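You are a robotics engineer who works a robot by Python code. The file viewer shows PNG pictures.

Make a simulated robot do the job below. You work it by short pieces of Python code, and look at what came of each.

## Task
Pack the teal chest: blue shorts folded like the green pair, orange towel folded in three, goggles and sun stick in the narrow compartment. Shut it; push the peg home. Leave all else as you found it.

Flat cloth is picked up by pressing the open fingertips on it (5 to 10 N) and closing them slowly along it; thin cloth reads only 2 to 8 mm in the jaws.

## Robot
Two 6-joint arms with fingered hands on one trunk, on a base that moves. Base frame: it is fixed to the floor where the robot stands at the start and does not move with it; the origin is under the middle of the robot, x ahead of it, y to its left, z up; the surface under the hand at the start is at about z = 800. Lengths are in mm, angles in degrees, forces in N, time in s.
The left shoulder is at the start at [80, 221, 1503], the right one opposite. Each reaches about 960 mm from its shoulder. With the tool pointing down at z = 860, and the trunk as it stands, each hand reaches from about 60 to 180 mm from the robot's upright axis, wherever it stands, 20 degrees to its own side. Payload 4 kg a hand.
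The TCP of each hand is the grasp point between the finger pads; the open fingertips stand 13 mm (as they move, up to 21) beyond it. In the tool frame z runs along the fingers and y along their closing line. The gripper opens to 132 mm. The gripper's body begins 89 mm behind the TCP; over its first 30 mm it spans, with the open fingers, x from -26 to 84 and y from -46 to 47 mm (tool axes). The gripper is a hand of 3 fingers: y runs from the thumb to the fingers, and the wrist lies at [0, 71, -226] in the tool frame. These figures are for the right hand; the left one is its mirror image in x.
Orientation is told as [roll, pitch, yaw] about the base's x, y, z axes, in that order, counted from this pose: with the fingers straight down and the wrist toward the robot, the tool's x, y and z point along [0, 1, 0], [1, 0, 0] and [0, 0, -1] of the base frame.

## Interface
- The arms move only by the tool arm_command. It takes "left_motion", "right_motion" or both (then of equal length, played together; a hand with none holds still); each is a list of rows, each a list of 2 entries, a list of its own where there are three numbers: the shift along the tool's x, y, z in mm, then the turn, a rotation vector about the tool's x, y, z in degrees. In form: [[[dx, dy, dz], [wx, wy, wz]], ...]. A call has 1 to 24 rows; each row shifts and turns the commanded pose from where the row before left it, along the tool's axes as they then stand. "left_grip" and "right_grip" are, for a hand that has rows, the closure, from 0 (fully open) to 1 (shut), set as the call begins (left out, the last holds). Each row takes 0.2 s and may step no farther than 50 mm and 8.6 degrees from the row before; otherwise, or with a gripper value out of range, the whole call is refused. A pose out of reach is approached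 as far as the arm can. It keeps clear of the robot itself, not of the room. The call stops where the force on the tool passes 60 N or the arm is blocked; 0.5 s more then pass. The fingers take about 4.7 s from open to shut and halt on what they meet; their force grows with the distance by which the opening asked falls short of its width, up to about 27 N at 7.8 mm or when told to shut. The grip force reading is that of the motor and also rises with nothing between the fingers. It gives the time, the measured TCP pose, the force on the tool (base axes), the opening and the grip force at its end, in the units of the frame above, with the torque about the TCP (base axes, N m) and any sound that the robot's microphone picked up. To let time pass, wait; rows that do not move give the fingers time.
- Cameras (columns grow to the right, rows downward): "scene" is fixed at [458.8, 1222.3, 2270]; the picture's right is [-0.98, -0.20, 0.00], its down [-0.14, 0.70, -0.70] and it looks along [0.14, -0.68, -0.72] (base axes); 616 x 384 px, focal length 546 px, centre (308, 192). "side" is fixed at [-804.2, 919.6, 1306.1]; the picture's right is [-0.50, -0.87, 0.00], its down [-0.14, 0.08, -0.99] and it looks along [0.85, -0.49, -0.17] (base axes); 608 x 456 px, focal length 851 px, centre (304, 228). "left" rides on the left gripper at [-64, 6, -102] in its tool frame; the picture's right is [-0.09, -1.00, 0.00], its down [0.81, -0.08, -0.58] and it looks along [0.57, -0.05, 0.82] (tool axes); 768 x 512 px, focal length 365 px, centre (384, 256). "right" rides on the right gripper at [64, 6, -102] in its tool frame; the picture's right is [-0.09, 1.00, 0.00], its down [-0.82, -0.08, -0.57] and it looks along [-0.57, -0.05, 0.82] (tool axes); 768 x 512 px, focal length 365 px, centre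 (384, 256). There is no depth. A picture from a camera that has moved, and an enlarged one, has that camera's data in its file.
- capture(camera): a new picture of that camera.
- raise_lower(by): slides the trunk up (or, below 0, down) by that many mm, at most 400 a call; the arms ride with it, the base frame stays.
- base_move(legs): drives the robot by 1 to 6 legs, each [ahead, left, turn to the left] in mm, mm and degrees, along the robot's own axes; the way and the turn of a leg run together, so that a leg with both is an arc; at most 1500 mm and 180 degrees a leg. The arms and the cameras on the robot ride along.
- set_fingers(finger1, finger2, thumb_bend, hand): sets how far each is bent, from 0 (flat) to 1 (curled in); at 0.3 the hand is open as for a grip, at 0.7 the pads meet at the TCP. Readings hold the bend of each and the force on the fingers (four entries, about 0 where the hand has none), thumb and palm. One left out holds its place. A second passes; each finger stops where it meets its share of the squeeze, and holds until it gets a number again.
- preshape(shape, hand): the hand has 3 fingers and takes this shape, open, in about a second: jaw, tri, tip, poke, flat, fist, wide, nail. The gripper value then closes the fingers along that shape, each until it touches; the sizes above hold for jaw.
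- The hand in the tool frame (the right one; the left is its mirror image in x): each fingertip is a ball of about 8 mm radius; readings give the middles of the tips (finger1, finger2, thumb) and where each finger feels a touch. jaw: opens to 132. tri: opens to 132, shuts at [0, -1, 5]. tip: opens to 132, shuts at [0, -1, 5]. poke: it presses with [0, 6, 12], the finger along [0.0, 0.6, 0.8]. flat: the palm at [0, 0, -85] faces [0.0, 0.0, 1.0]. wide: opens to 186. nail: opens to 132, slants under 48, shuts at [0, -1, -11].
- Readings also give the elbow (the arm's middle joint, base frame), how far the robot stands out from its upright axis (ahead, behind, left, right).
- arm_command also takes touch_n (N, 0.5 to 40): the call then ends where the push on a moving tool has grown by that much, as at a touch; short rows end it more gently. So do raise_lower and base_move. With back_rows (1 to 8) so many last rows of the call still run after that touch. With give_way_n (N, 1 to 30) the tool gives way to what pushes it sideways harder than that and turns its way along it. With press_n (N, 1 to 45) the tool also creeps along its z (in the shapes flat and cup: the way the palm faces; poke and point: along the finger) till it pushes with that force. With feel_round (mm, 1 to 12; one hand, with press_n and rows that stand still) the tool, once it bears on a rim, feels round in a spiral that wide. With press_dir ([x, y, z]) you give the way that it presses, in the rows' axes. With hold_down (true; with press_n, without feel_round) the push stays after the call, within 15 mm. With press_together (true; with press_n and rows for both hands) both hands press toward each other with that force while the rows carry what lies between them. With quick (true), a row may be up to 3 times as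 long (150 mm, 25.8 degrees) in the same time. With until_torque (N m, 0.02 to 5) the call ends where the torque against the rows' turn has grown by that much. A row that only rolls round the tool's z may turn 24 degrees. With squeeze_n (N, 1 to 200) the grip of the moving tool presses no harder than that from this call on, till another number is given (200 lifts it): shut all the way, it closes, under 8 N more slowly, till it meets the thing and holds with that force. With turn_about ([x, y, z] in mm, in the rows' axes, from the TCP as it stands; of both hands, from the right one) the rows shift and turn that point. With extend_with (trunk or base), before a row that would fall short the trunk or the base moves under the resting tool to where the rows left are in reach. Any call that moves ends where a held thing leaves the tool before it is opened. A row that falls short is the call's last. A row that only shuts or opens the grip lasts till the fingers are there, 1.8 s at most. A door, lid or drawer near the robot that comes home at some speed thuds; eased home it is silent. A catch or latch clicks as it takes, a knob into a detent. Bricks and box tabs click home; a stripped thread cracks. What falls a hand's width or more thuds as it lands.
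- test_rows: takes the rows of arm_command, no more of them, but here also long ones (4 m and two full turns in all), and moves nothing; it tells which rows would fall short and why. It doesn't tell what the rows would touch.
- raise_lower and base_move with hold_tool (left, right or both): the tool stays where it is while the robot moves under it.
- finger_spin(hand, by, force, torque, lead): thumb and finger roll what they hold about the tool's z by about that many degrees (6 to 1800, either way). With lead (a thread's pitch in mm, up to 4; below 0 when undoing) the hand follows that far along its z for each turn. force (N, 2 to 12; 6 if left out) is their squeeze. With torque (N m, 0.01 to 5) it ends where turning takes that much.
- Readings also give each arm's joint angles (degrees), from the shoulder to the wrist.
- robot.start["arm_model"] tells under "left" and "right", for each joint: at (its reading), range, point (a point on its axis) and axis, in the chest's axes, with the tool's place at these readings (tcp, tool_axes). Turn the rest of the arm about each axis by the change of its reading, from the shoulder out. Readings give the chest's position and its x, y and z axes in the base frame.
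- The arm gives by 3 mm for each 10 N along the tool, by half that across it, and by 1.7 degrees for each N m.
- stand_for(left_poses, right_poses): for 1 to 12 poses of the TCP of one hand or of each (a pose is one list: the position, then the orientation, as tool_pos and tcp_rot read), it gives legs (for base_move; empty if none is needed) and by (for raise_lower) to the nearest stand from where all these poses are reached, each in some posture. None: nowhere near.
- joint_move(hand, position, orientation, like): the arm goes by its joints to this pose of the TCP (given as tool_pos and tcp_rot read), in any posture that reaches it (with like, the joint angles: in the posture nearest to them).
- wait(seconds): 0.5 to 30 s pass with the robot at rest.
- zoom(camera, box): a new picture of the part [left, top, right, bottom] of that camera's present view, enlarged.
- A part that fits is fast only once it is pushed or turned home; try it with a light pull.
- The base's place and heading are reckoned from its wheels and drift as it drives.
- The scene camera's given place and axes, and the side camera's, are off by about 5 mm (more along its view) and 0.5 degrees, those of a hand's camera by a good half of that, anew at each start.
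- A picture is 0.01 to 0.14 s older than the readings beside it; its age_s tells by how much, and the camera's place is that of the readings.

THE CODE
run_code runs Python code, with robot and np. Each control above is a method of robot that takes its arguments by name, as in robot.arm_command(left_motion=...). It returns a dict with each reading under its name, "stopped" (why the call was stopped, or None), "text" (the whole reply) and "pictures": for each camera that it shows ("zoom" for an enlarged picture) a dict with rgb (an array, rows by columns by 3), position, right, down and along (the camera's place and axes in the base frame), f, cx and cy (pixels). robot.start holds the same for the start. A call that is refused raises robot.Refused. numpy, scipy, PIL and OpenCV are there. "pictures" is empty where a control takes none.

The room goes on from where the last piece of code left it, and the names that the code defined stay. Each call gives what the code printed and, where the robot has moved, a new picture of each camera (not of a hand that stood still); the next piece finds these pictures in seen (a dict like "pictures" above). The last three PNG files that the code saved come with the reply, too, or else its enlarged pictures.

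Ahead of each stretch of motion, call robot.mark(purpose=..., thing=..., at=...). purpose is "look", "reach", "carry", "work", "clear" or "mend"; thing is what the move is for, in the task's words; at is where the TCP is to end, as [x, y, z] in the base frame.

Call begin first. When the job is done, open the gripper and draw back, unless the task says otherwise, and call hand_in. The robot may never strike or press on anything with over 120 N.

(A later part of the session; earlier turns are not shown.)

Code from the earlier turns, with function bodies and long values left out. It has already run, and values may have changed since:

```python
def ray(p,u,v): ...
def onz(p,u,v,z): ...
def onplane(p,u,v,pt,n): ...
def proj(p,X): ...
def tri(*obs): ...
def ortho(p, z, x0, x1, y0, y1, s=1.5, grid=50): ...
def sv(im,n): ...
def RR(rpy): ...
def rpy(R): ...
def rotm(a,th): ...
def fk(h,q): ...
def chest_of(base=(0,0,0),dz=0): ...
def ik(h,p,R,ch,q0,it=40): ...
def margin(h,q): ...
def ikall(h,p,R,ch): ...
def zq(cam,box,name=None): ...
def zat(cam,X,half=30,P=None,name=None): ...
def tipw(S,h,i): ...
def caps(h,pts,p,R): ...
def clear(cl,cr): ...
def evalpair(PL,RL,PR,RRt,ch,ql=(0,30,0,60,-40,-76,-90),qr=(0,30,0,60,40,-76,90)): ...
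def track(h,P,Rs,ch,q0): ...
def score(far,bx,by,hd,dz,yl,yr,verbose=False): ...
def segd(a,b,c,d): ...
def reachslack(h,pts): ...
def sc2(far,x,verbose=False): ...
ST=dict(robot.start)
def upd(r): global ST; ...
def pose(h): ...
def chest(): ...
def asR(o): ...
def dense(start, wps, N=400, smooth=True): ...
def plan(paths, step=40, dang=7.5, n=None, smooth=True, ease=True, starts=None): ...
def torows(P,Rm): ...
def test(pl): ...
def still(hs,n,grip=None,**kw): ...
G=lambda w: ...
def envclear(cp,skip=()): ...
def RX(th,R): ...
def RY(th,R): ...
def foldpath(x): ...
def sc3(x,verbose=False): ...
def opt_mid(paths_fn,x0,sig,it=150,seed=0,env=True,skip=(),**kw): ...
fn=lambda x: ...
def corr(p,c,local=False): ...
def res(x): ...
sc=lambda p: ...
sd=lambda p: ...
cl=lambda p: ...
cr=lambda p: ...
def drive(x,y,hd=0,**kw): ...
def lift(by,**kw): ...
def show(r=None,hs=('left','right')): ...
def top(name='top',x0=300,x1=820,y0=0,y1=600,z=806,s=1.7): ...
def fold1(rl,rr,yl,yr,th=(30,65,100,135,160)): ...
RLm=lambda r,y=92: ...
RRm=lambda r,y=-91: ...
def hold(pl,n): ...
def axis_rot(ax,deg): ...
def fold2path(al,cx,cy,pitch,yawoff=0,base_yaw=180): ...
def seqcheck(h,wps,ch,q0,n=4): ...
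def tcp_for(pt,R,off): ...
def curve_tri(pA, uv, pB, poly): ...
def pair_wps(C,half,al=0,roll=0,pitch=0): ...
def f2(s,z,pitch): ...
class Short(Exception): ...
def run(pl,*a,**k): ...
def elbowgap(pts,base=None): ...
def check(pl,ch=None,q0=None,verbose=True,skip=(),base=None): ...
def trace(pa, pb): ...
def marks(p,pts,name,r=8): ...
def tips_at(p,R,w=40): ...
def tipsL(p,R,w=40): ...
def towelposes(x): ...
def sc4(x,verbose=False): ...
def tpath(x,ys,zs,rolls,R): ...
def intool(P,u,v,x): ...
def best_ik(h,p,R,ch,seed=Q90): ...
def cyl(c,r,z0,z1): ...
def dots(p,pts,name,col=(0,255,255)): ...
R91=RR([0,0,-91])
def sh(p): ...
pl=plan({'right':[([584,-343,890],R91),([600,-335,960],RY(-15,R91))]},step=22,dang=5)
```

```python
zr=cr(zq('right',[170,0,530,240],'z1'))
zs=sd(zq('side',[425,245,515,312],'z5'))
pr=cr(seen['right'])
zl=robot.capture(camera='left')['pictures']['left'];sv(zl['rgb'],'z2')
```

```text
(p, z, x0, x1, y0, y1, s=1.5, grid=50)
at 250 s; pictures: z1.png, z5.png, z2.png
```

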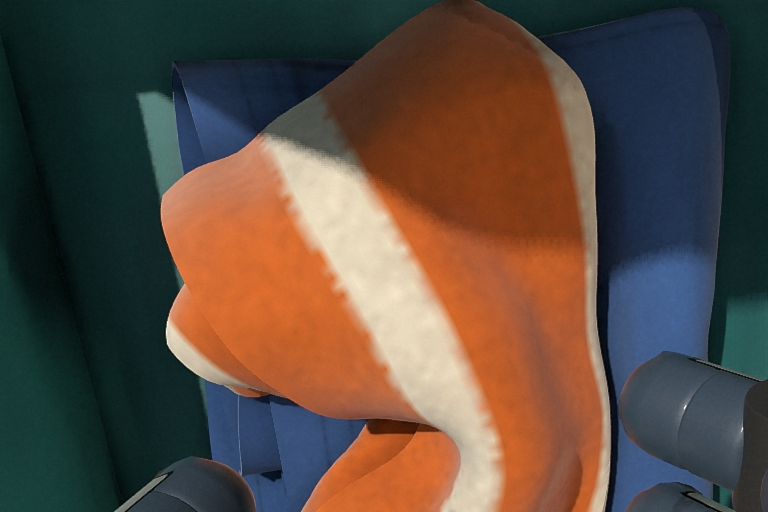

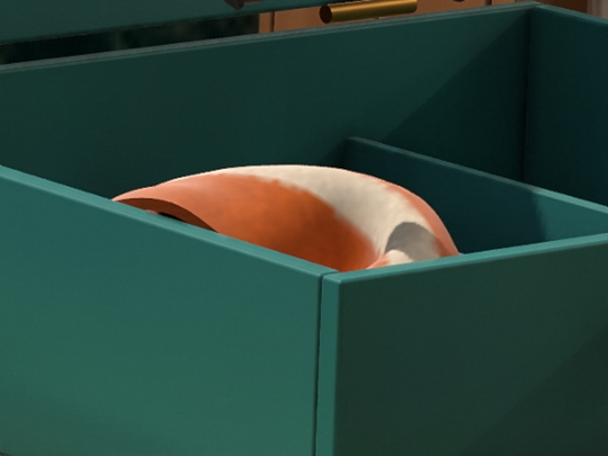

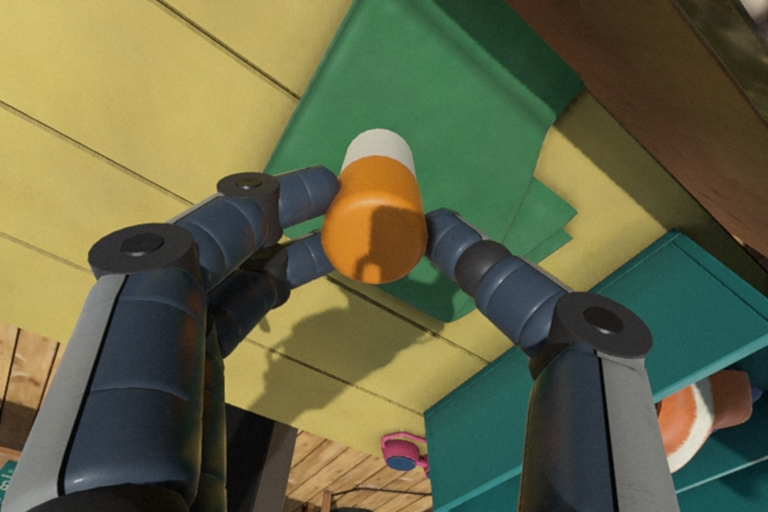

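```python
pl=plan({'left':[([680,-20,990],RR([0,0,126])),([675,-135,1012],RR([0,0,138]))]},step=30,dang=6)
o,q=check(pl,skip=('sun',))
robot.mark(purpose='carry',thing='sun stick',at=[675,-135,1012])
r=run(pl)
zc=sc(zq('scene',[320,135,400,185],'z3'))
```

```text
rows 7 L err 0 marg 16 dq 6 | R err 0 marg 23 dq 0 | clear 135 at 7 env (48, 'lid', 3, 'left', 7) elbow 213 qend {'left': [-19, 29, 0, 75, 16, -67, 156], 'right': [8, 10, 0, 93, 42, -92, 84]}
t 252.0 stopped: None base [22.6, -128.7, 0.2] chestz 1502.2 {}
  left [674.7, -135.7, 1011.7] [0.2, 0.1, 138.2] F [0.5, -0.4, -0.9] w 24.6 gf 9.7 ff [5.6, 3.9, 0.1, 0.1, 9.3, 0.0] q [-20, 28, 0, 77, 16, -68, 156]
   > left_touch : [[-8.8, 15.8, 5.1], [7.7, 15.0, 5.2], [-1.4, -15.4, 4.1]]
at 252 s; pictures: scene, left, side, z3.png
```

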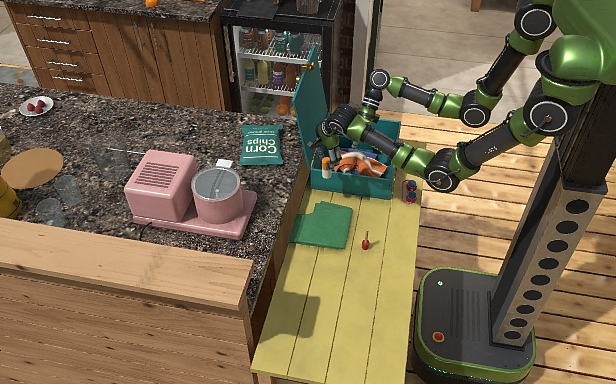

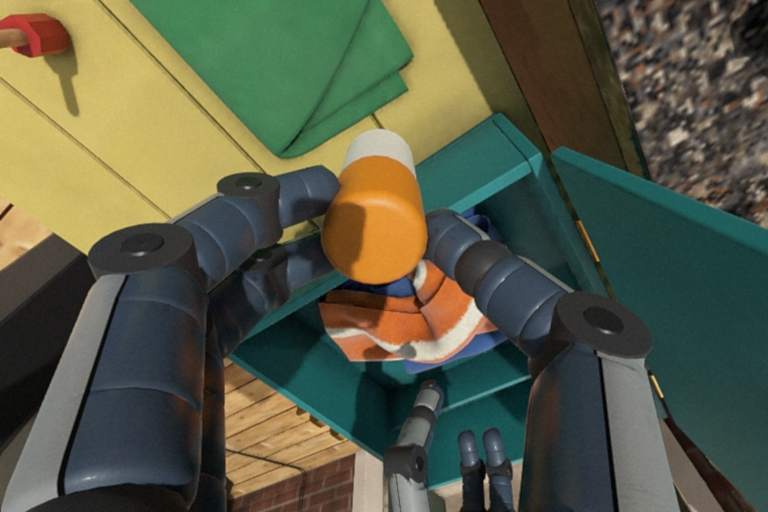

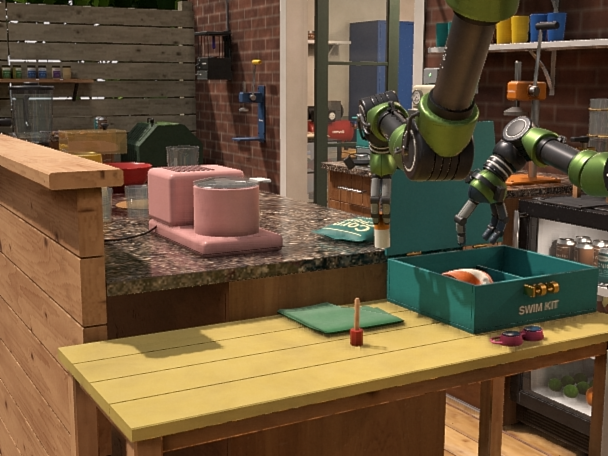

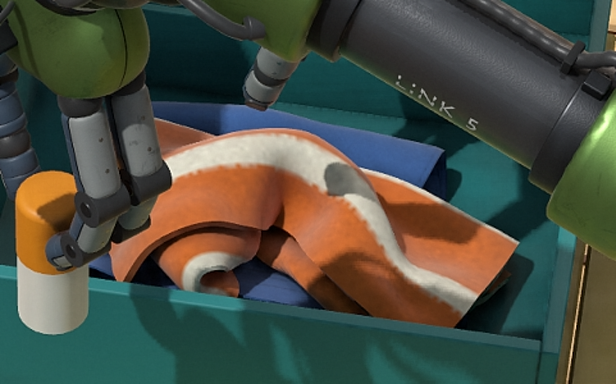

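```python
zl=cl(zq('left',[370,235,520,335],'z2'))
zc=sc(zq('scene',[330,155,366,178],'z3'))
pr=cr(robot.capture(camera='right')['pictures']['right'])
zr=cr(zq('right',[220,60,400,220],'z1'))
```

```text
at 252 s; pictures: z2.png, z3.png, z1.png
```

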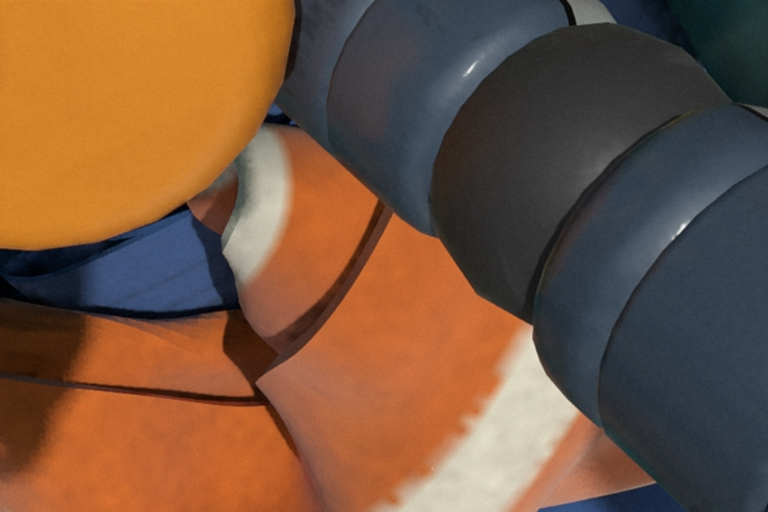

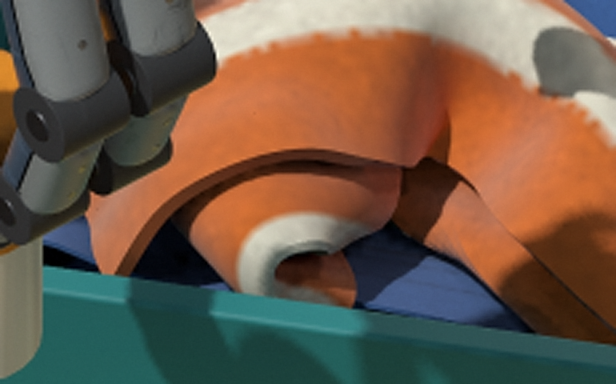

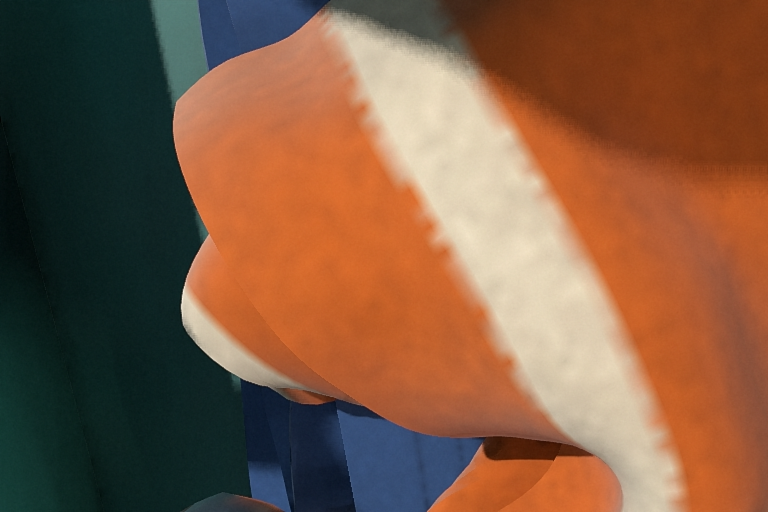

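```python
zc2=sh(zc)
print('notch',tri((zc2,415,163),(zl,258,381)),tri((zc2,415,163),(zr,470,437)))
print('flap corner',tri((zc2,120,275),(zr,178,100)))
print('roll outer',tri((zc2,255,268),(zr,183,310)),tri((zc2,255,268),(zl,265,135)))
print('tip',tri((zc2,352,290),(zl,190,205)),tri((zc2,352,290),(zr,310,400)))
print('stripe end',tri((zc2,365,228),(zl,242,285)),tri((zc2,365,228),(zr,305,388)))
```

```text
notch (array([ 594.2, -307.2,  855.5]), [0.3, 0.3]) (array([ 595.1, -306.7,  856.1]), [1.1, 1.1])
flap corner (array([ 659.3, -262.6,  849.4]), [1.5, 1.5])
roll outer (array([ 625.5, -259. ,  860.6]), [0.0, 0.0]) (array([ 626.7, -258.7,  858.4]), [2.1, 2.1])
tip (array([ 603.8, -271. ,  845.6]), [0.5, 0.5]) (array([ 604.2, -273.5,  843.7]), [0.5, 0.5])
stripe end (array([ 603.1, -288.8,  850.2]), [0.1, 0.1]) (array([ 605.6, -278.2,  859.1]), [3.5, 3.5])
at 252 s; pictures: none, as the robot has not moved
```

```python
pr=cr(robot.capture(camera='right')['pictures']['right'])
zr=cr(zq('right',[200,0,530,350],'z1'))
zc=sh(sc(zq('scene',[328,145,392,185],'z3')))
zl=cl(zq('left',[310,240,520,380],'z2'))
print(pr['position'],zl['position'])
```

```text
[ 636.57 -345.53 1076.99] [ 713.3   -83.91 1114.66]
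at 252 s; pictures: z1.png, z3.png, z2.png
```

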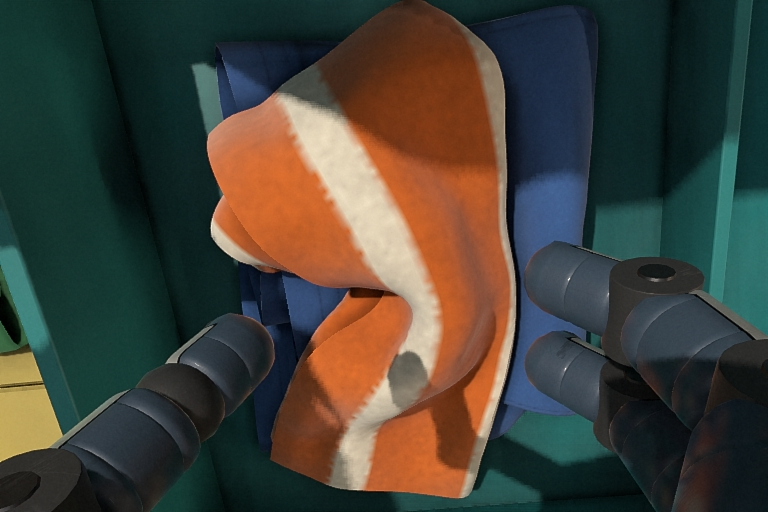

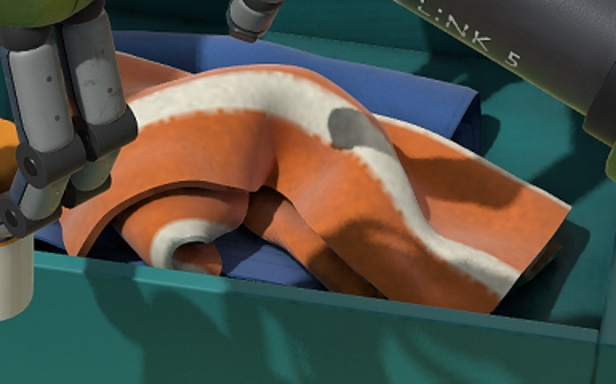

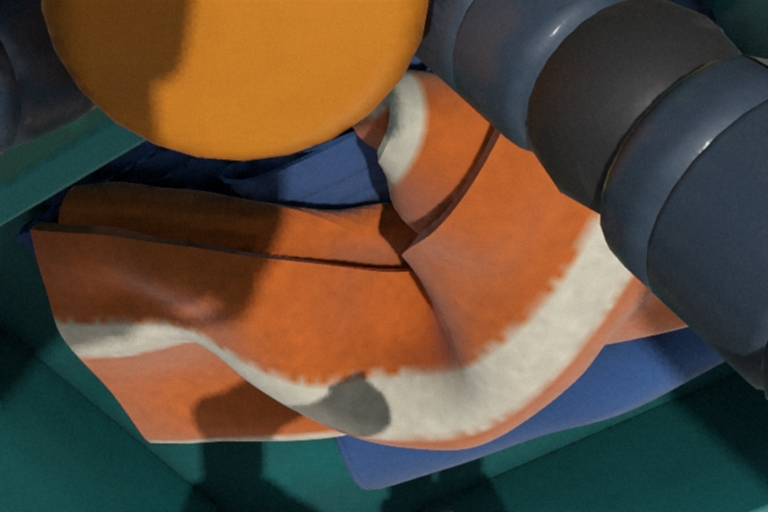

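```python
strC=[(134,128),(180,114),(225,108),(270,112),(300,128),(330,145),(370,168),(395,210),(412,245),(450,272),(503,295)]
strL=[(598,212),(560,268),(520,322),(475,360),(400,372),(320,381),(250,368),(195,330),(130,322),(57,322)]
print('stripe +y edge')
for uv in [(280,100),(300,150),(325,190),(350,230),(375,270),(405,298),(408,325),(390,368),(355,415),(335,450),(330,484)]:
    print(uv,curve_tri(zr,uv,zc,strC),curve_tri(zr,uv,zl,strL))
print('flap edge')
for uv in [(208,150),(215,180),(232,212),(255,245),(285,270),(330,285)]:
    print(uv,curve_tri(zr,uv,zc,[(72,256),(100,217),(140,190),(190,180),(250,188)]))
print('near corners',tri((zr,466,497),(zc,571,208)),tri((zr,466,497),(zl,150,441)),tri((zr,272,460),(zl,31,228)))
print('shorts near -y corner',tri((zr,570,415),(zc,478,92)),tri((zr,570,415),(zl,365,488)))
# earlier scene view of far -y edge
for uv in [(505,150),(503,90),(480,40),(410,2)]:
    print(uv,[onz(zr,*uv,zz).round().tolist() for zz in (840,860)])
```

```text
stripe +y edge
(280, 100) (array([ 663.7, -301.5,  887.8]), np.float64(51.3)) (array([ 664.1, -300.9,  885.1]), np.float64(59.7))
(300, 150) (array([ 648.8, -304.1,  882.8]), np.float64(12.1)) (array([ 649.1, -303.2,  878.6]), np.float64(0.4))
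(325, 190) (array([ 635.2, -310.4,  882.8]), np.float64(0.5)) (array([ 635.2, -310.2,  881.9]), np.float64(0.5))
(350, 230) (array([ 621.1, -317. ,  883.6]), np.float64(0.4)) (array([ 621.1, -317.1,  883.9]), np.float64(0.6))
(375, 270) (array([ 606. , -323.7,  882. ]), np.float64(0.2)) (array([ 606.1, -323.9,  882.9]), np.float64(0.5))
(405, 298) (array([ 592.8, -332.9,  873.9]), np.float64(0.3)) (array([ 592.8, -332.9,  873.9]), np.float64(0.9))
(408, 325) (array([ 580.4, -332.5,  868. ]), np.float64(0.1)) (array([ 581. , -332.6,  870.1]), np.float64(0.4))
(390, 368) (array([ 562.4, -322.8,  866.9]), np.float64(0.2)) (array([ 563.8, -323.2,  870.7]), np.float64(0.7))
(355, 415) (array([ 537.1, -302.6,  854.9]), np.float64(0.0)) (array([ 543. , -305.2,  868.3]), np.float64(0.5))
(335, 450) (array([ 513.9, -287.6,  843.3]), np.float64(0.3)) (array([ 517.7, -289.4,  850.5]), np.float64(0.6))
(330, 484) (array([ 493.6, -281.3,  841.1]), np.float64(0.5)) (array([ 494.6, -281.8,  842.9]), np.float64(0.2))
flap edge
(208, 150) (array([ 654. , -265.2,  862.1]), np.float64(0.3))
(215, 180) (array([ 643. , -269.8,  874.2]), np.float64(0.3))
(232, 212) (array([ 631.6, -275.2,  879.2]), np.float64(0.3))
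(255, 245) (array([ 619.3, -281.1,  879.5]), np.float64(0.4))
(285, 270) (array([ 608.3, -288.5,  873.3]), np.float64(0.8))
(330, 285) (array([ 598.6, -302.2,  860.6]), np.float64(0.8))
near corners (array([ 470.7, -350.3,  828.3]), [0.2, 0.2]) (array([ 469.9, -350.2,  829.3]), [1.1, 1.1]) (array([ 507.1, -252.1,  836.1]), [0.5, 0.5])
shorts near -y corner (array([ 515.8, -405.9,  833.7]), [1.1, 1.1]) (array([ 518. , -404.3,  837.4]), [0.6, 0.6])
(505, 150) [[642.0, -379.0, 840.0], [642.0, -376.0, 860.0]]
(503, 90) [[664.0, -379.0, 840.0], [662.0, -376.0, 860.0]]
(480, 40) [[682.0, -371.0, 840.0], [678.0, -369.0, 860.0]]
(410, 2) [[697.0, -346.0, 840.0], [692.0, -346.0, 860.0]]
at 252 s; pictures: none, as the robot has not moved
```

```python
Rm_=RR([0,0,-160])
pl=plan({'right':[([625,-292,925],RY(-4,RR([0,0,-148]))),([629,-283,900],Rm_),([629,-283,863],Rm_)]},step=16,dang=7)
o,q=check(pl,skip=('chest',))
Rf=RY(-35,Rm_)
pl2=plan({'right':[([635,-280,900],RY(-10,Rm_)),([648,-272,895],Rf),([642,-272,872],Rf)]},starts={'right':(np.array([629,-283,863.]),Rm_)},step=10,dang=5)
o2,q2=check(pl2,q0=q,skip=('chest',))
```

```text
rows 13 L err 0 marg 16 dq 0 | R err 0 marg 11 dq 10 | clear 72 at 10 env (67, 'lid', 3, 'right', 11) elbow 166 qend {'left': [-19, 28, 0, 76, 16, -67, 156], 'right': [-5, 13, 0, 73, 13, -48, 160]}
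rows 12 L err 0 marg 16 dq 0 | R err 0 marg 12 dq 11 | clear 73 at 3 env (61, 'lid', 4, 'right', 9) elbow 117 qend {'left': [-19, 28, 0, 76, 16, -67, 156], 'right': [-8, -1, 0, 79, 47, -6, 120]}
at 252 s; pictures: none, as the robot has not moved
```

```python
robot.mark(purpose='mend',thing='orange towel: tucked far corner',at=[629,-283,863])
r=run(pl,grip={'right':G(70)})
zc=sh(sc(zq('scene',[328,145,392,185],'z3')))
```

```text
t 255.1 stopped: None base [22.6, -128.7, 0.2] chestz 1502.3 {}
  right [629.6, -282.8, 862.6] [0.4, 0.0, -160.2] F [0.0, -1.0, 0.2] w 69.2 gf 0.1 ff [0.1, 0.0, 0.0, 0.0, 0.0, 0.0] q [-5, 13, 0, 74, 12, -48, 160]
   > left_touch : [[-9.0, 15.8, 5.2], [6.9, 15.1, 5.3], [-1.0, -15.0, 3.8]]
at 255 s; pictures: scene, right, side, z3.png
```

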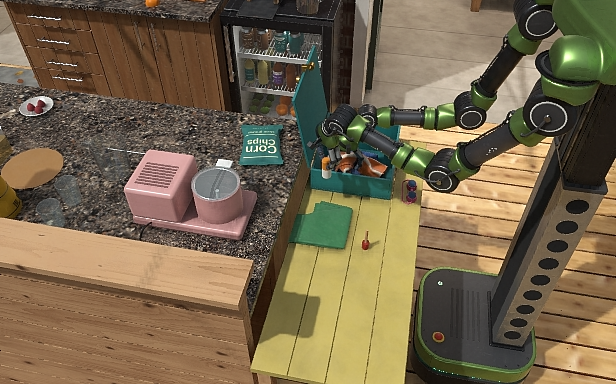

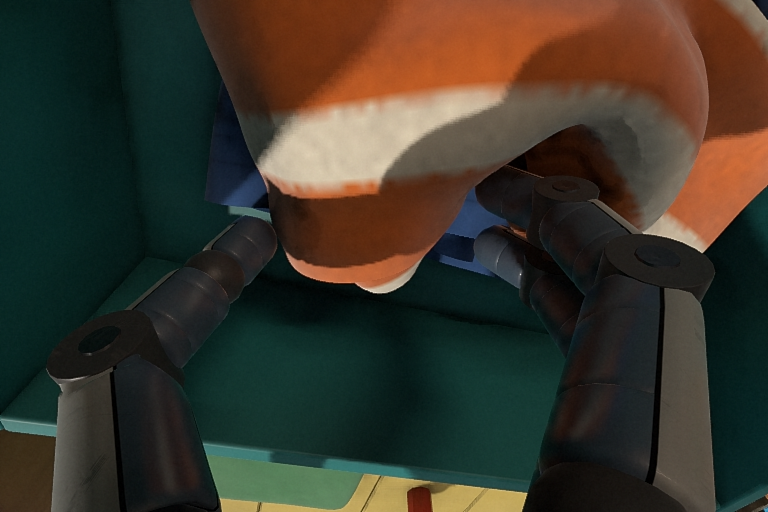

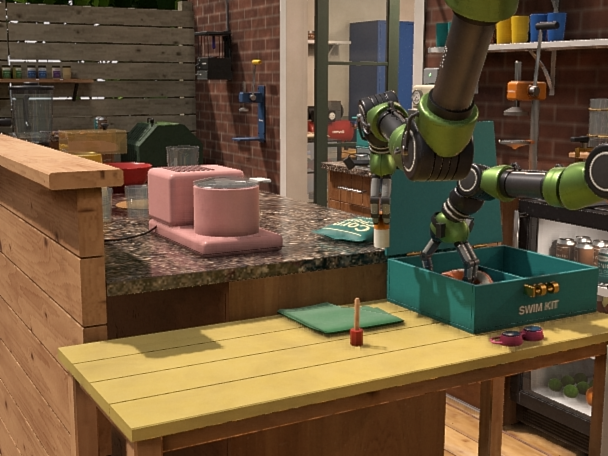

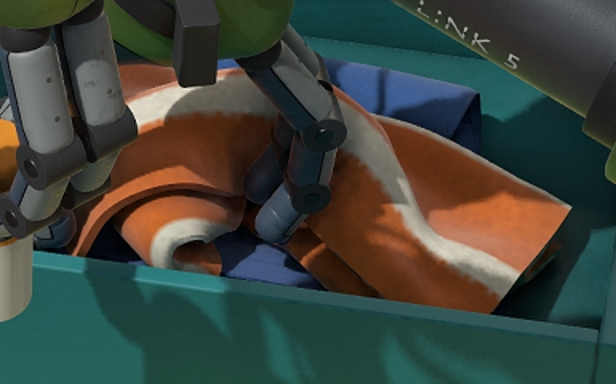

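```python
r=still(['right'],3,grip={'right':1})
print('w',ST['right_gripper_width'])
if ST['right_finger_force']<15: r=still(['right'],4)
zc=sh(sc(zq('scene',[328,145,392,185],'z2')))
pl=plan({'right':[([635,-280,900],RY(-8,Rm_))]},step=10,dang=5)
r=run(pl)
zc=sh(sc(zq('scene',[328,145,392,185],'z3')))
zl=cl(zq('left',[310,210,520,350],'z1'))
```

```text
t 259.0 stopped: None base [22.6, -128.7, 0.2] chestz 1502.2 {}
  right [629.6, -283.3, 862.7] [0.4, 0.0, -160.2] F [-0.2, -0.9, 0.2] w 7.0 gf 27.8 ff [0.0, 0.1, 0.0, 0.1, 0.0, 0.0] q [-5, 13, 0, 74, 12, -48, 160]
   > left_mean force : [0.58, -0.19, -0.88]
   > left_touch : [[-9.3, 16.3, 5.3], [6.6, 15.6, 4.9], [-1.1, -15.4, 4.4]]
   > right_mean force : [-0.18, -0.72, 0.38]
w 7.0
t 260.3 stopped: None base [22.6, -128.7, 0.2] chestz 1502.2 {}
  right [634.8, -280.1, 900.0] [2.6, 7.6, -159.7] F [0.0, -0.3, -0.6] w 7.0 gf 26.6 ff [0.0, 0.1, 0.0, 0.1, 0.0, 0.1] q [-5, 8, 0, 85, 12, -46, 160]
   > left_touch : [[-9.0, 16.5, 5.1], [6.9, 15.8, 5.5], [-0.8, -14.6, 3.8]]
at 261 s; pictures: scene, right, side, z2.png, z3.png, z1.png
```

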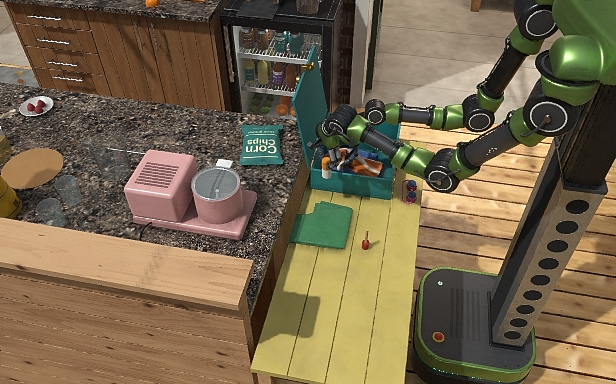

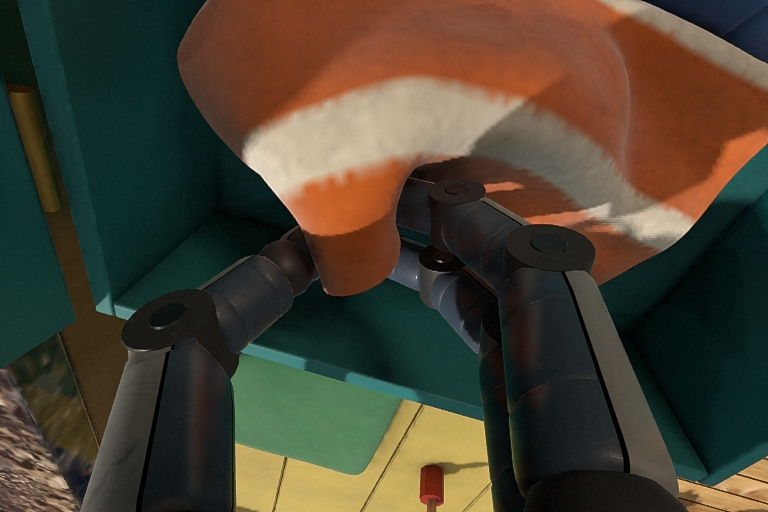

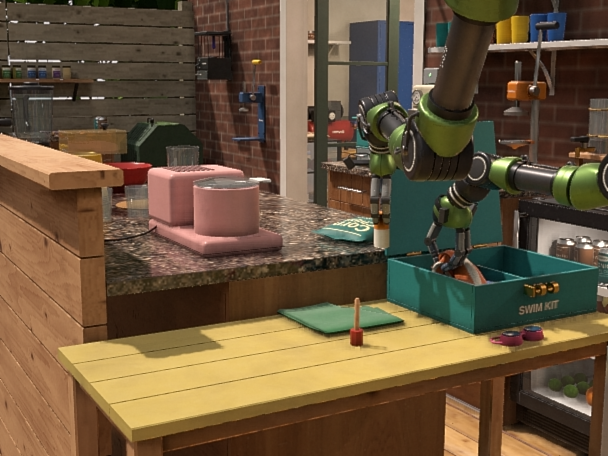

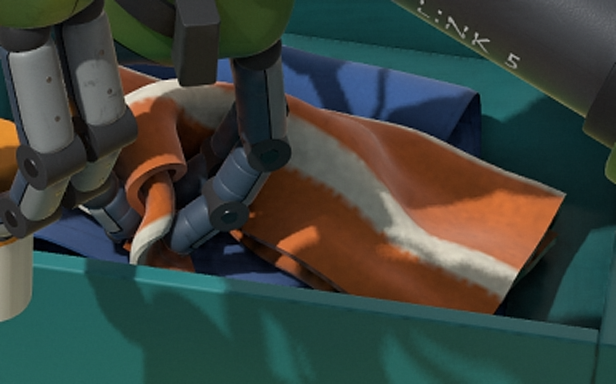

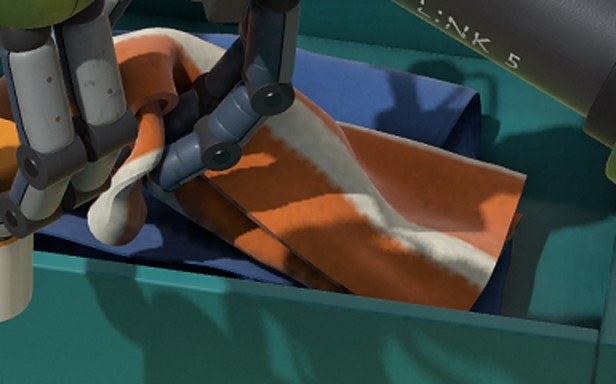

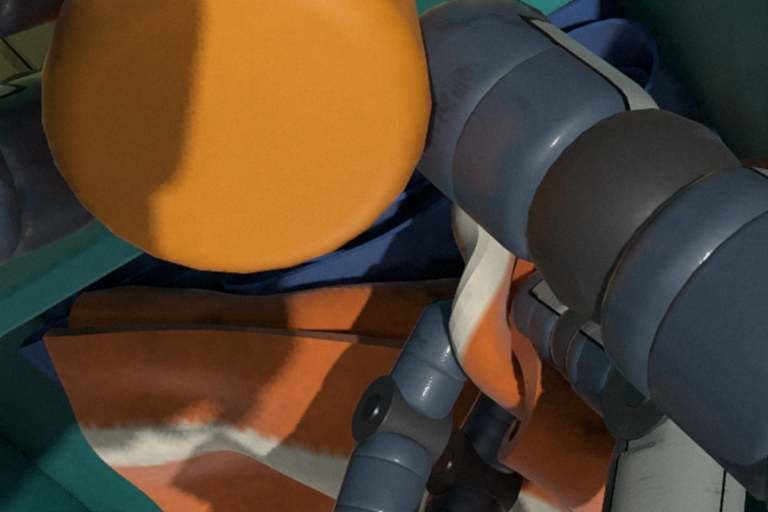

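```python
Rf=RY(-26,Rm_)
pl=plan({'right':[([642,-275,890],RY(-24,Rm_)),([637,-276,875],Rf),([612,-280,863],Rf)]},step=8,dang=4)
o,q=check(pl,skip=('chest',))
r=run(pl)
zc=sh(sc(zq('scene',[328,145,392,185],'z3')))
zl=cl(zq('left',[310,210,520,350],'z1'))
```

```text
rows 10 L err 0 marg 16 dq 0 | R err 0 marg 13 dq 6 | clear 72 at 1 env (67, 'lid', 4, 'right', 4) elbow 112 qend {'left': [-19, 28, 0, 76, 16, -67, 156], 'right': [-7, -2, 0, 84, 21, -18, 147]}
t 263.0 stopped: None base [22.6, -128.7, 0.2] chestz 1502.3 {}
  right [612.2, -280.1, 862.8] [9.6, 24.4, -157.9] F [0.9, -0.2, -0.5] w 7.2 gf 26.7 ff [0.0, 0.1, 0.0, 0.0, 0.1, 0.0] q [-7, -3, 0, 84, 21, -18, 147]
   > left_touch : [[-9.3, 16.1, 4.4], [8.0, 14.6, 4.3], [-1.0, -14.6, 3.8]]
at 263 s; pictures: scene, right, side, z3.png, z1.png
```

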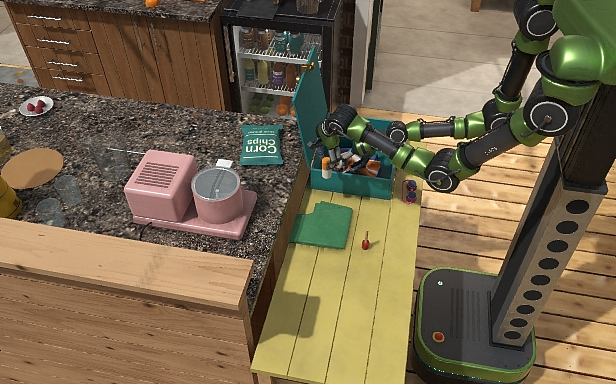

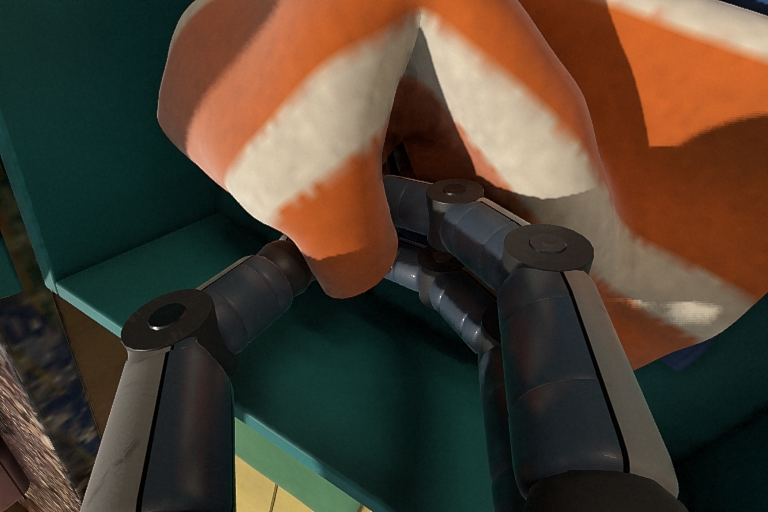

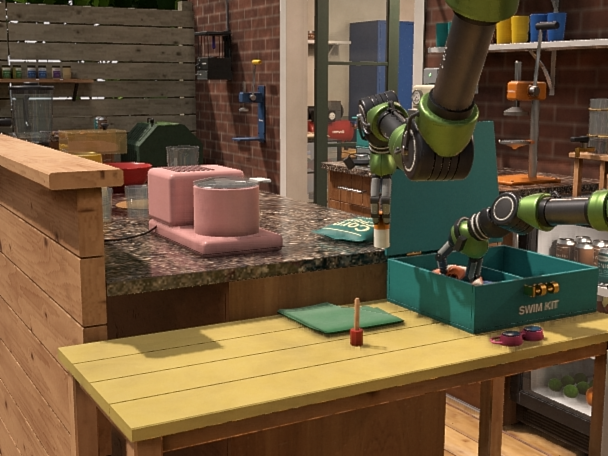

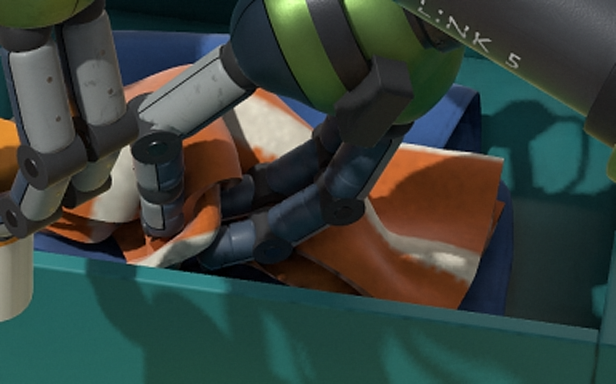

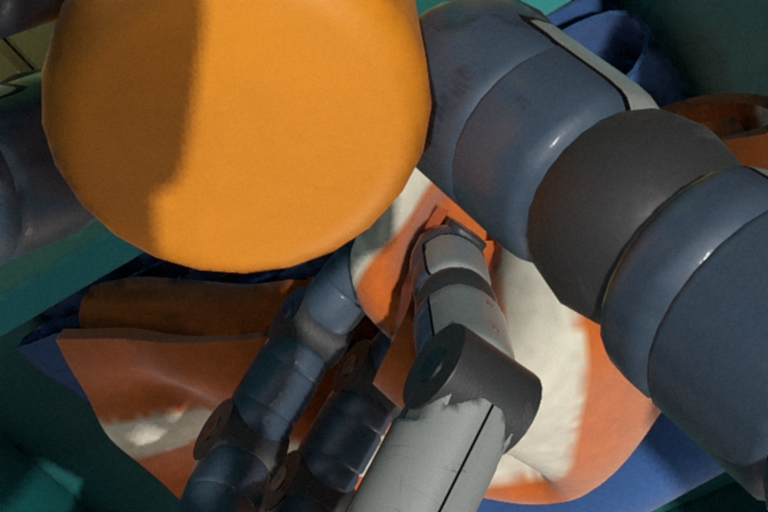

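```python
robot.mark(purpose='clear',thing='orange towel',at=[590,-320,960])
pl=plan({'right':[([626,-277,872],Rf)]},n=7)
r=run(pl,grip={'right':G(56)})
pl=plan({'right':[([618,-280,905],RY(-20,Rm_)),([600,-305,945],RY(-15,RR([0,0,-130]))),([590,-325,960],RY(-15,R91))]},step=22,dang=8)
o,q=check(pl,skip=('chest',))
r=run(pl)
zc=sh(sc(zq('scene',[328,145,392,185],'z3')))
```

```text
t 264.7 stopped: None base [22.6, -128.7, 0.2] chestz 1502.3 {}
  right [625.9, -276.3, 872.1] [9.5, 24.4, -157.9] F [0.3, 0.2, 0.1] w 56.2 gf 0.0 ff [0.0, 0.0, 0.0, 0.0, 0.1, 0.0] q [-7, -1, 0, 84, 19, -19, 149]
   > left_touch : [[-9.0, 17.1, 4.9], [6.8, 15.4, 5.2], [-1.5, -14.7, 4.5]]
rows 12 L err 0 marg 16 dq 0 | R err 0 marg 16 dq 10 | clear 90 at 2 env (87, 'lid', 4, 'right', 1) elbow 118 qend {'left': [-19, 28, 0, 75, 16, -67, 156], 'right': [7, 8, 0, 95, 41, -92, 85]}
t 267.4 stopped: None base [22.6, -128.7, 0.2] chestz 1502.2 {}
  right [590.2, -325.4, 960.3] [14.8, 0.6, -91.2] F [0.6, -0.1, 0.3] w 56.2 gf 0.0 ff [0.1, 0.0, 0.0, 0.1, 0.0, 0.1] q [7, 8, 0, 96, 42, -92, 85]
   > left_touch : [[-9.1, 15.5, 4.6], [6.8, 15.1, 5.1], [-0.9, -14.5, 4.4]]
at 267 s; pictures: scene, right, side, z3.png
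```

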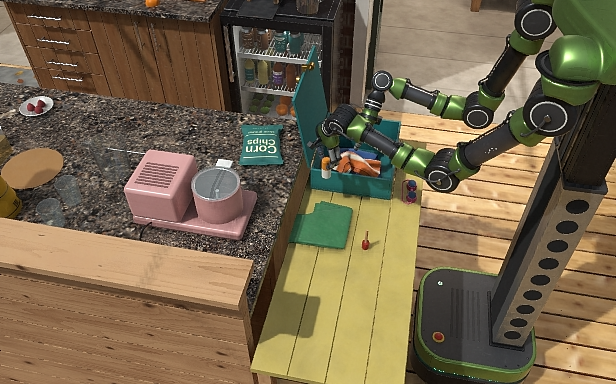

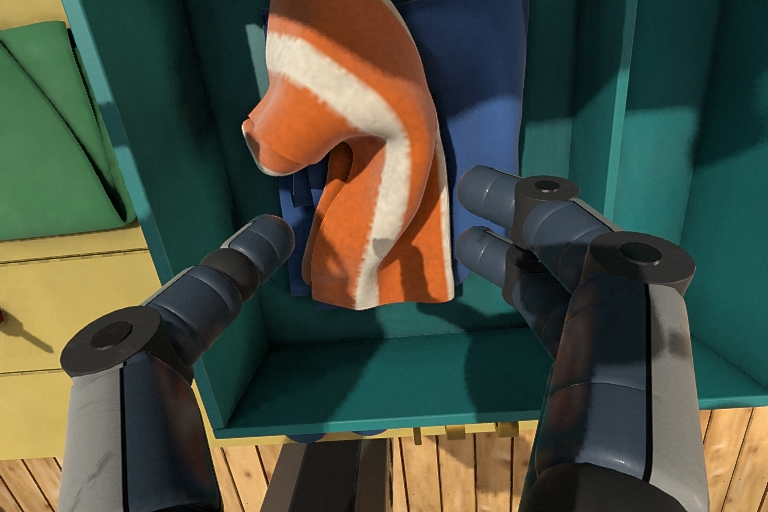

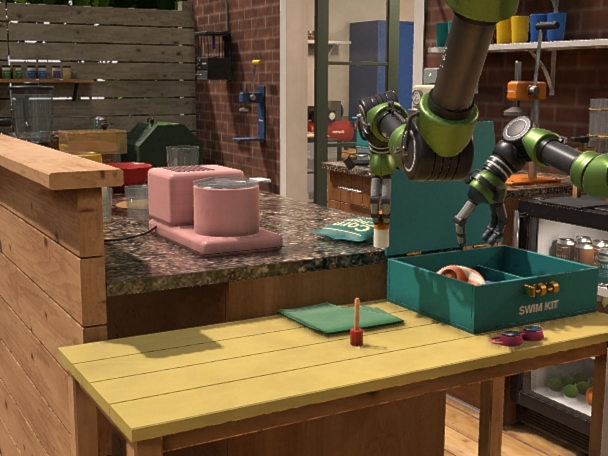

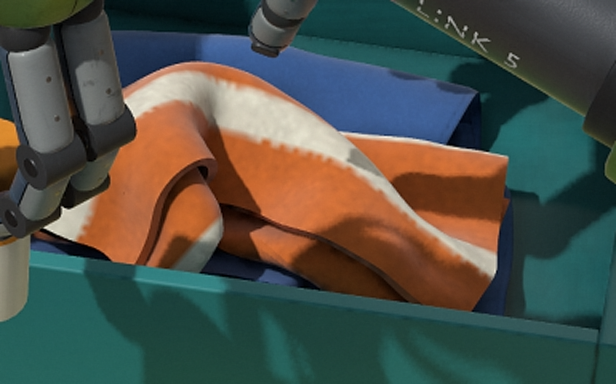

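```python
pr=cr(seen['right'])
zr=cr(zq('right',[190,0,530,330],'z1'))
pl_=cl(robot.capture(camera='left')['pictures']['left'])
zl=cl(zq('left',[310,190,560,380],'z2'))
zs=sd(zq('side',[425,245,515,312],'z5'))
```

```text
at 267 s; pictures: z1.png, z2.png, z5.png
```

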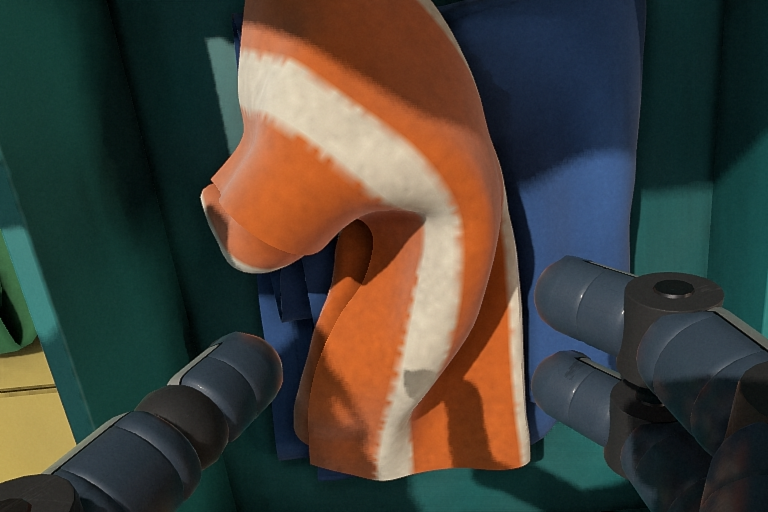

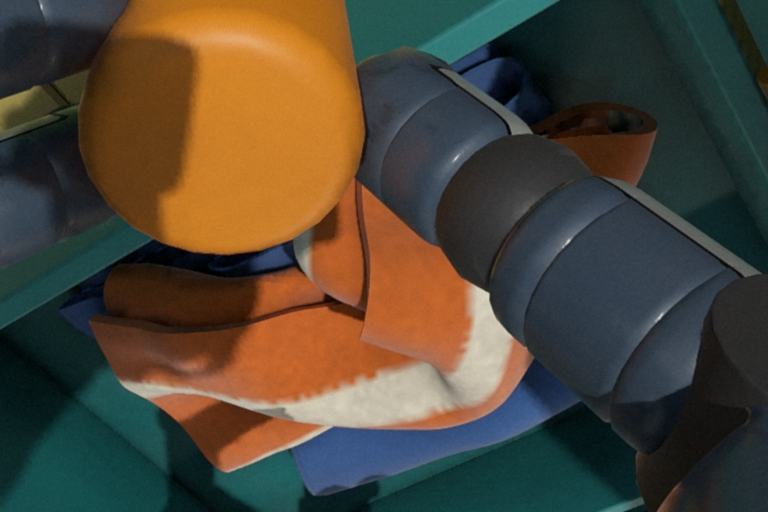

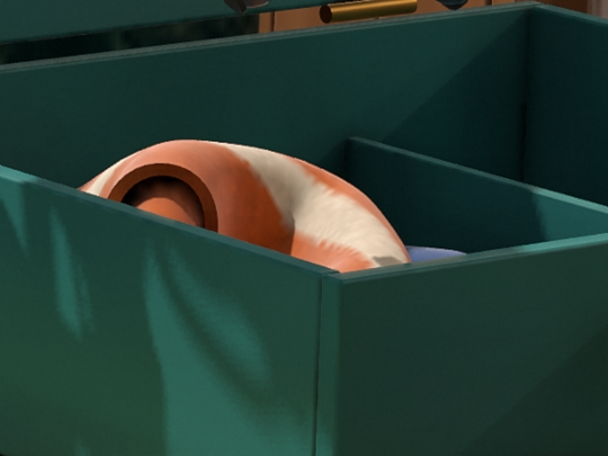

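```python
robot.mark(purpose='mend',thing='orange towel: far end',at=[665,-305,935])
pl=plan({'right':[([665,-305,935],RY(-32,R91))]},step=18,dang=5)
o,q=check(pl,skip=('chest',))
r=run(pl)
zr2=cr(zq('right',[230,50,530,330],'z1'))
```

```text
rows 5 L err 0 marg 16 dq 0 | R err 0 marg 26 dq 5 | clear 100 at 5 env (44, 'lid', 4, 'right', 5) elbow 166 qend {'left': [-19, 28, 0, 76, 16, -67, 156], 'right': [4, 10, 0, 85, 45, -71, 69]}
t 269.1 stopped: None base [22.6, -128.7, 0.2] chestz 1502.3 {}
  right [665.4, -305.1, 934.9] [31.9, 0.2, -90.7] F [0.3, -0.5, 0.2] w 56.2 gf 0.1 ff [0.1, 0.0, 0.1, 0.0, 0.0, 0.1] q [4, 9, 0, 86, 44, -71, 69]
   > left_touch : [[-8.5, 15.9, 5.3], [6.9, 15.1, 5.3], [-1.8, -15.1, 3.9]]
at 269 s; pictures: scene, right, side, z1.png
```

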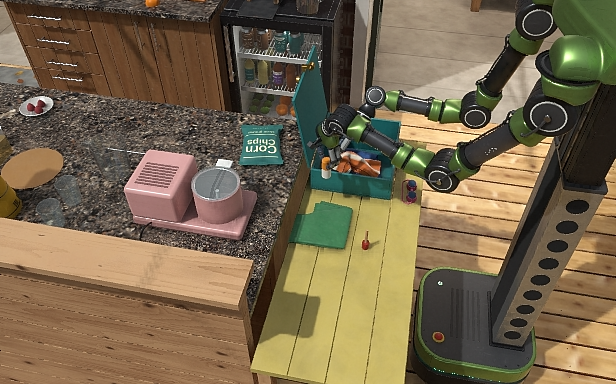

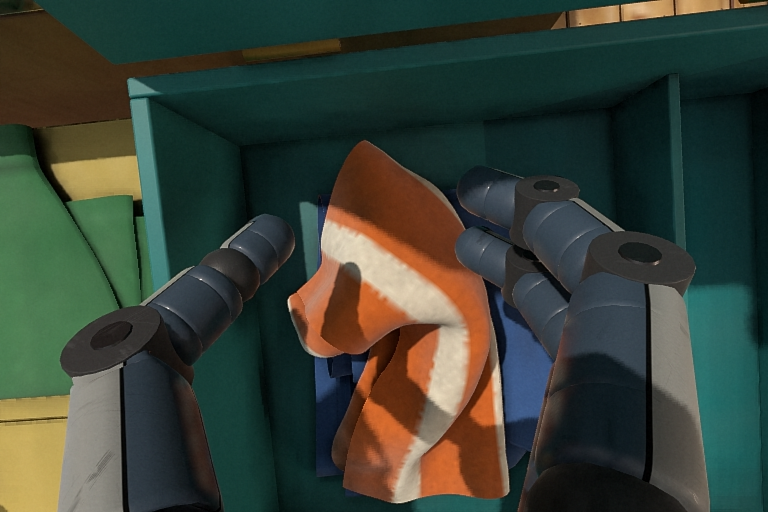

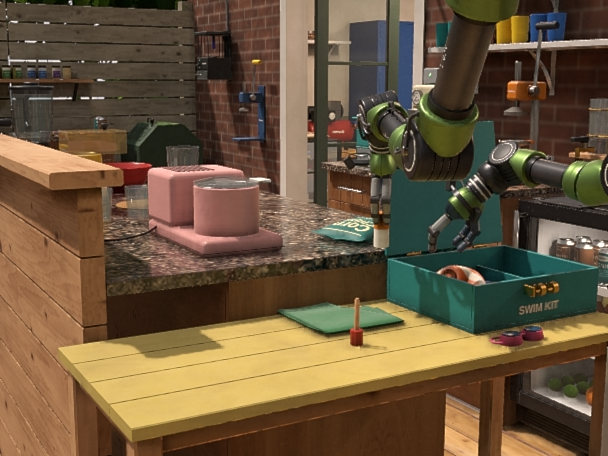

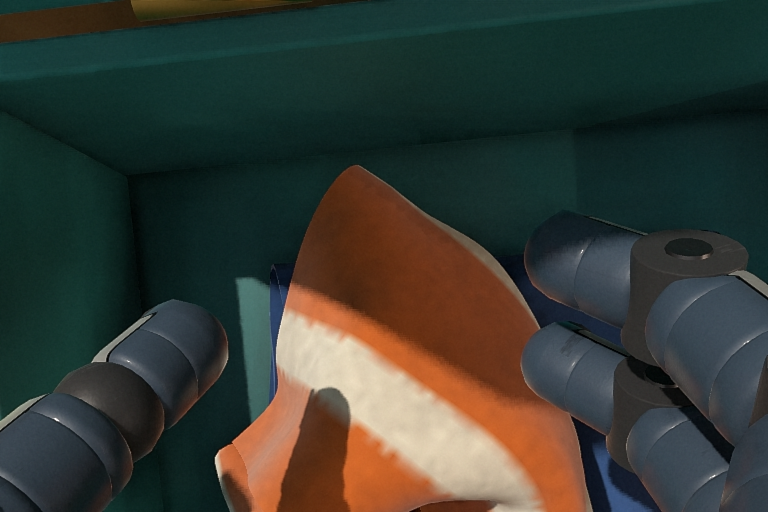

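```python
pr2=cr(seen['right'])
print('far -y corner',tri((zr2,357,167),(zl,655,125)))
print('+y corner',tri((pr2,289,298),(zr,202,193)))
print('stripe end',tri((pr2,322,235),(zr,240,75)))
print('near flap corner',tri((pr2,344,487),(zr,310,462)),tri((pr2,344,487),(zl,91,320)))
print('near -y corner',tri((pr2,506,496),(zr,527,463)),tri((pr2,506,496),(zl,226,470)))
print('floor corner',onz(pr2,241,147,807),onz(pr2,612,109,807),' rim inner',onz(pr2,149,97,899.5),onz(pr2,760,22,899.5))
print('shorts far +y',onz(pr2,319,196,830))
strL=[(120,381),(200,398),(260,404),(320,392),(380,372),(430,364),(455,372),(470,330),(470,290)]
for uv in [(330,258),(350,275),(375,292),(400,310),(420,322),(438,330),(432,370),(422,410),(405,455),(392,500)]:
    print(uv,curve_tri(pr2,uv,zl,strL),curve_tri(pr2,uv,zr,[(240,100),(280,130),(330,160),(380,200),(425,220),(420,280),(405,340),(385,420),(375,478)]))
for uv in [(400,165),(435,185),(460,222),(480,265),(495,330),(503,400)]:
    print(uv,onz(pr2,*uv,840).round(),onz(pr2,*uv,855).round())
```

```text
far -y corner (array([ 718.9, -298.9,  849.5]), [0.0, 0.0])
+y corner (array([ 633.8, -244.4,  845.8]), [0.2, 0.2])
stripe end (array([ 669.2, -271.2,  857.1]), [0.8, 0.8])
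near flap corner (array([ 513. , -264.3,  843.6]), [0.1, 0.1]) (array([ 508.3, -262.8,  837.5]), [0.2, 0.2])
near -y corner (array([ 502. , -363.2,  843.9]), [1.0, 1.0]) (array([ 498. , -363.2,  840.4]), [0.6, 0.6])
floor corner [ 735.23 -209.83  807.  ] [ 732.68 -458.41  807.  ]  rim inner [ 735.59 -210.42  899.5 ] [ 735.58 -464.29  899.5 ]
shorts far +y [ 693.65 -265.24  830.  ]
(330, 258) (array([ 657.9, -282. ,  898. ]), np.float64(24.1)) (array([ 657.1, -278.9,  882.9]), np.float64(0.2))
(350, 275) (array([ 648.8, -288.9,  890.2]), np.float64(0.7)) (array([ 648.8, -288.9,  890.2]), np.float64(0.0))
(375, 292) (array([ 640.6, -300.1,  895.3]), np.float64(0.3)) (array([ 640.6, -300.1,  895. ]), np.float64(0.1))
(400, 310) (array([ 631.2, -310.6,  894.2]), np.float64(0.5)) (array([ 631.4, -310.6,  895.1]), np.float64(0.3))
(420, 322) (array([ 622.6, -319.3,  884.8]), np.float64(0.1)) (array([ 622.7, -319.3,  885.4]), np.float64(0.1))
(438, 330) (array([ 614.2, -328.5,  871.2]), np.float64(0.1)) (array([ 611. , -329.4,  859.6]), np.float64(0.1))
(432, 370) (array([ 592.2, -323.7,  868.2]), np.float64(0.1)) (array([ 632.1, -318.9,  970.2]), np.float64(0.3))
(422, 410) (array([ 572.2, -316.5,  870.8]), np.float64(0.4)) (array([ 637.6, -315.3, 1000.7]), np.float64(0.4))
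(405, 455) (array([ 547.5, -305.2,  869.8]), np.float64(0.5)) (array([ 537. , -304.3,  853.1]), np.float64(0.3))
(392, 500) (array([ 505. , -293.5,  846.4]), np.float64(0.4)) (array([ 501.1, -292.9,  841.3]), np.float64(0.1))
(400, 165) [ 706. -317.  840.] [ 703. -317.  855.]
(435, 185) [ 692. -337.  840.] [ 690. -335.  855.]
(460, 222) [ 669. -349.  840.] [ 669. -347.  855.]
(480, 265) [ 642. -359.  840.] [ 644. -356.  855.]
(495, 330) [ 603. -365.  840.] [ 607. -361.  855.]
(503, 400) [ 559. -366.  840.] [ 567. -362.  855.]
at 269 s; pictures: none, as the robot has not moved
```

```python
Ra=RY(-22,R91)
pl=plan({'right':[([692,-311,885],Ra),([696,-311,853],Ra)]},step=14,dang=4)
o,q=check(pl,skip=('chest',))
Rb=RY(-22,RR([0,0,-136]))
pl2=plan({'right':[([698,-325,862],RY(-22,RR([0,0,-102]))),([698,-355,862],RY(-22,RR([0,0,-125]))),([695,-370,855],Rb)]},starts={'right':(np.array([696,-311,853.]),Ra)},step=10,dang=5)
o2,q2=check(pl2,q0=q,skip=('chest',))
print(np.array([696,-311,853.])+Ra@[84,0,-89],np.array([696,-311,853.])+Ra@[84,0,-119])
robot.mark(purpose='mend',thing='orange towel: far right corner',at=[696,-311,853])
r=run(pl,grip={'right':G(64)})
```

```text
rows 7 L err 0 marg 16 dq 0 | R err 0 marg 42 dq 6 | clear 95 at 3 env (4, 'lid', 5, 'right', 7) elbow 182 qend {'left': [-19, 28, 0, 76, 16, -67, 156], 'right': [4, 24, 0, 54, 46, -66, 64]}
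rows 10 L err 0 marg 16 dq 0 | R err 0 marg 43 dq 3 | clear 102 at 0 env (3, 'lid', 5, 'right', 1) elbow 209 qend {'left': [-19, 28, 0, 76, 16, -67, 156], 'right': [9, 16, 0, 62, 54, -43, 91]}
[ 740.53 -312.47  966.98] [ 729.29 -312.47  994.8 ]
t 271.1 stopped: None base [22.6, -128.7, 0.2] chestz 1502.2 {}
  right [695.8, -311.2, 853.0] [22.2, 0.5, -90.7] F [0.3, -0.4, 0.3] w 63.6 gf 0.1 ff [0.1, 0.0, 0.0, 0.1, 0.0, 0.0] q [4, 22, 0, 56, 46, -67, 64]
   > left_touch : [[-9.4, 16.1, 4.5], [7.2, 15.2, 5.5], [-1.1, -14.5, 4.1]]
at 271 s; pictures: scene, right, side
```

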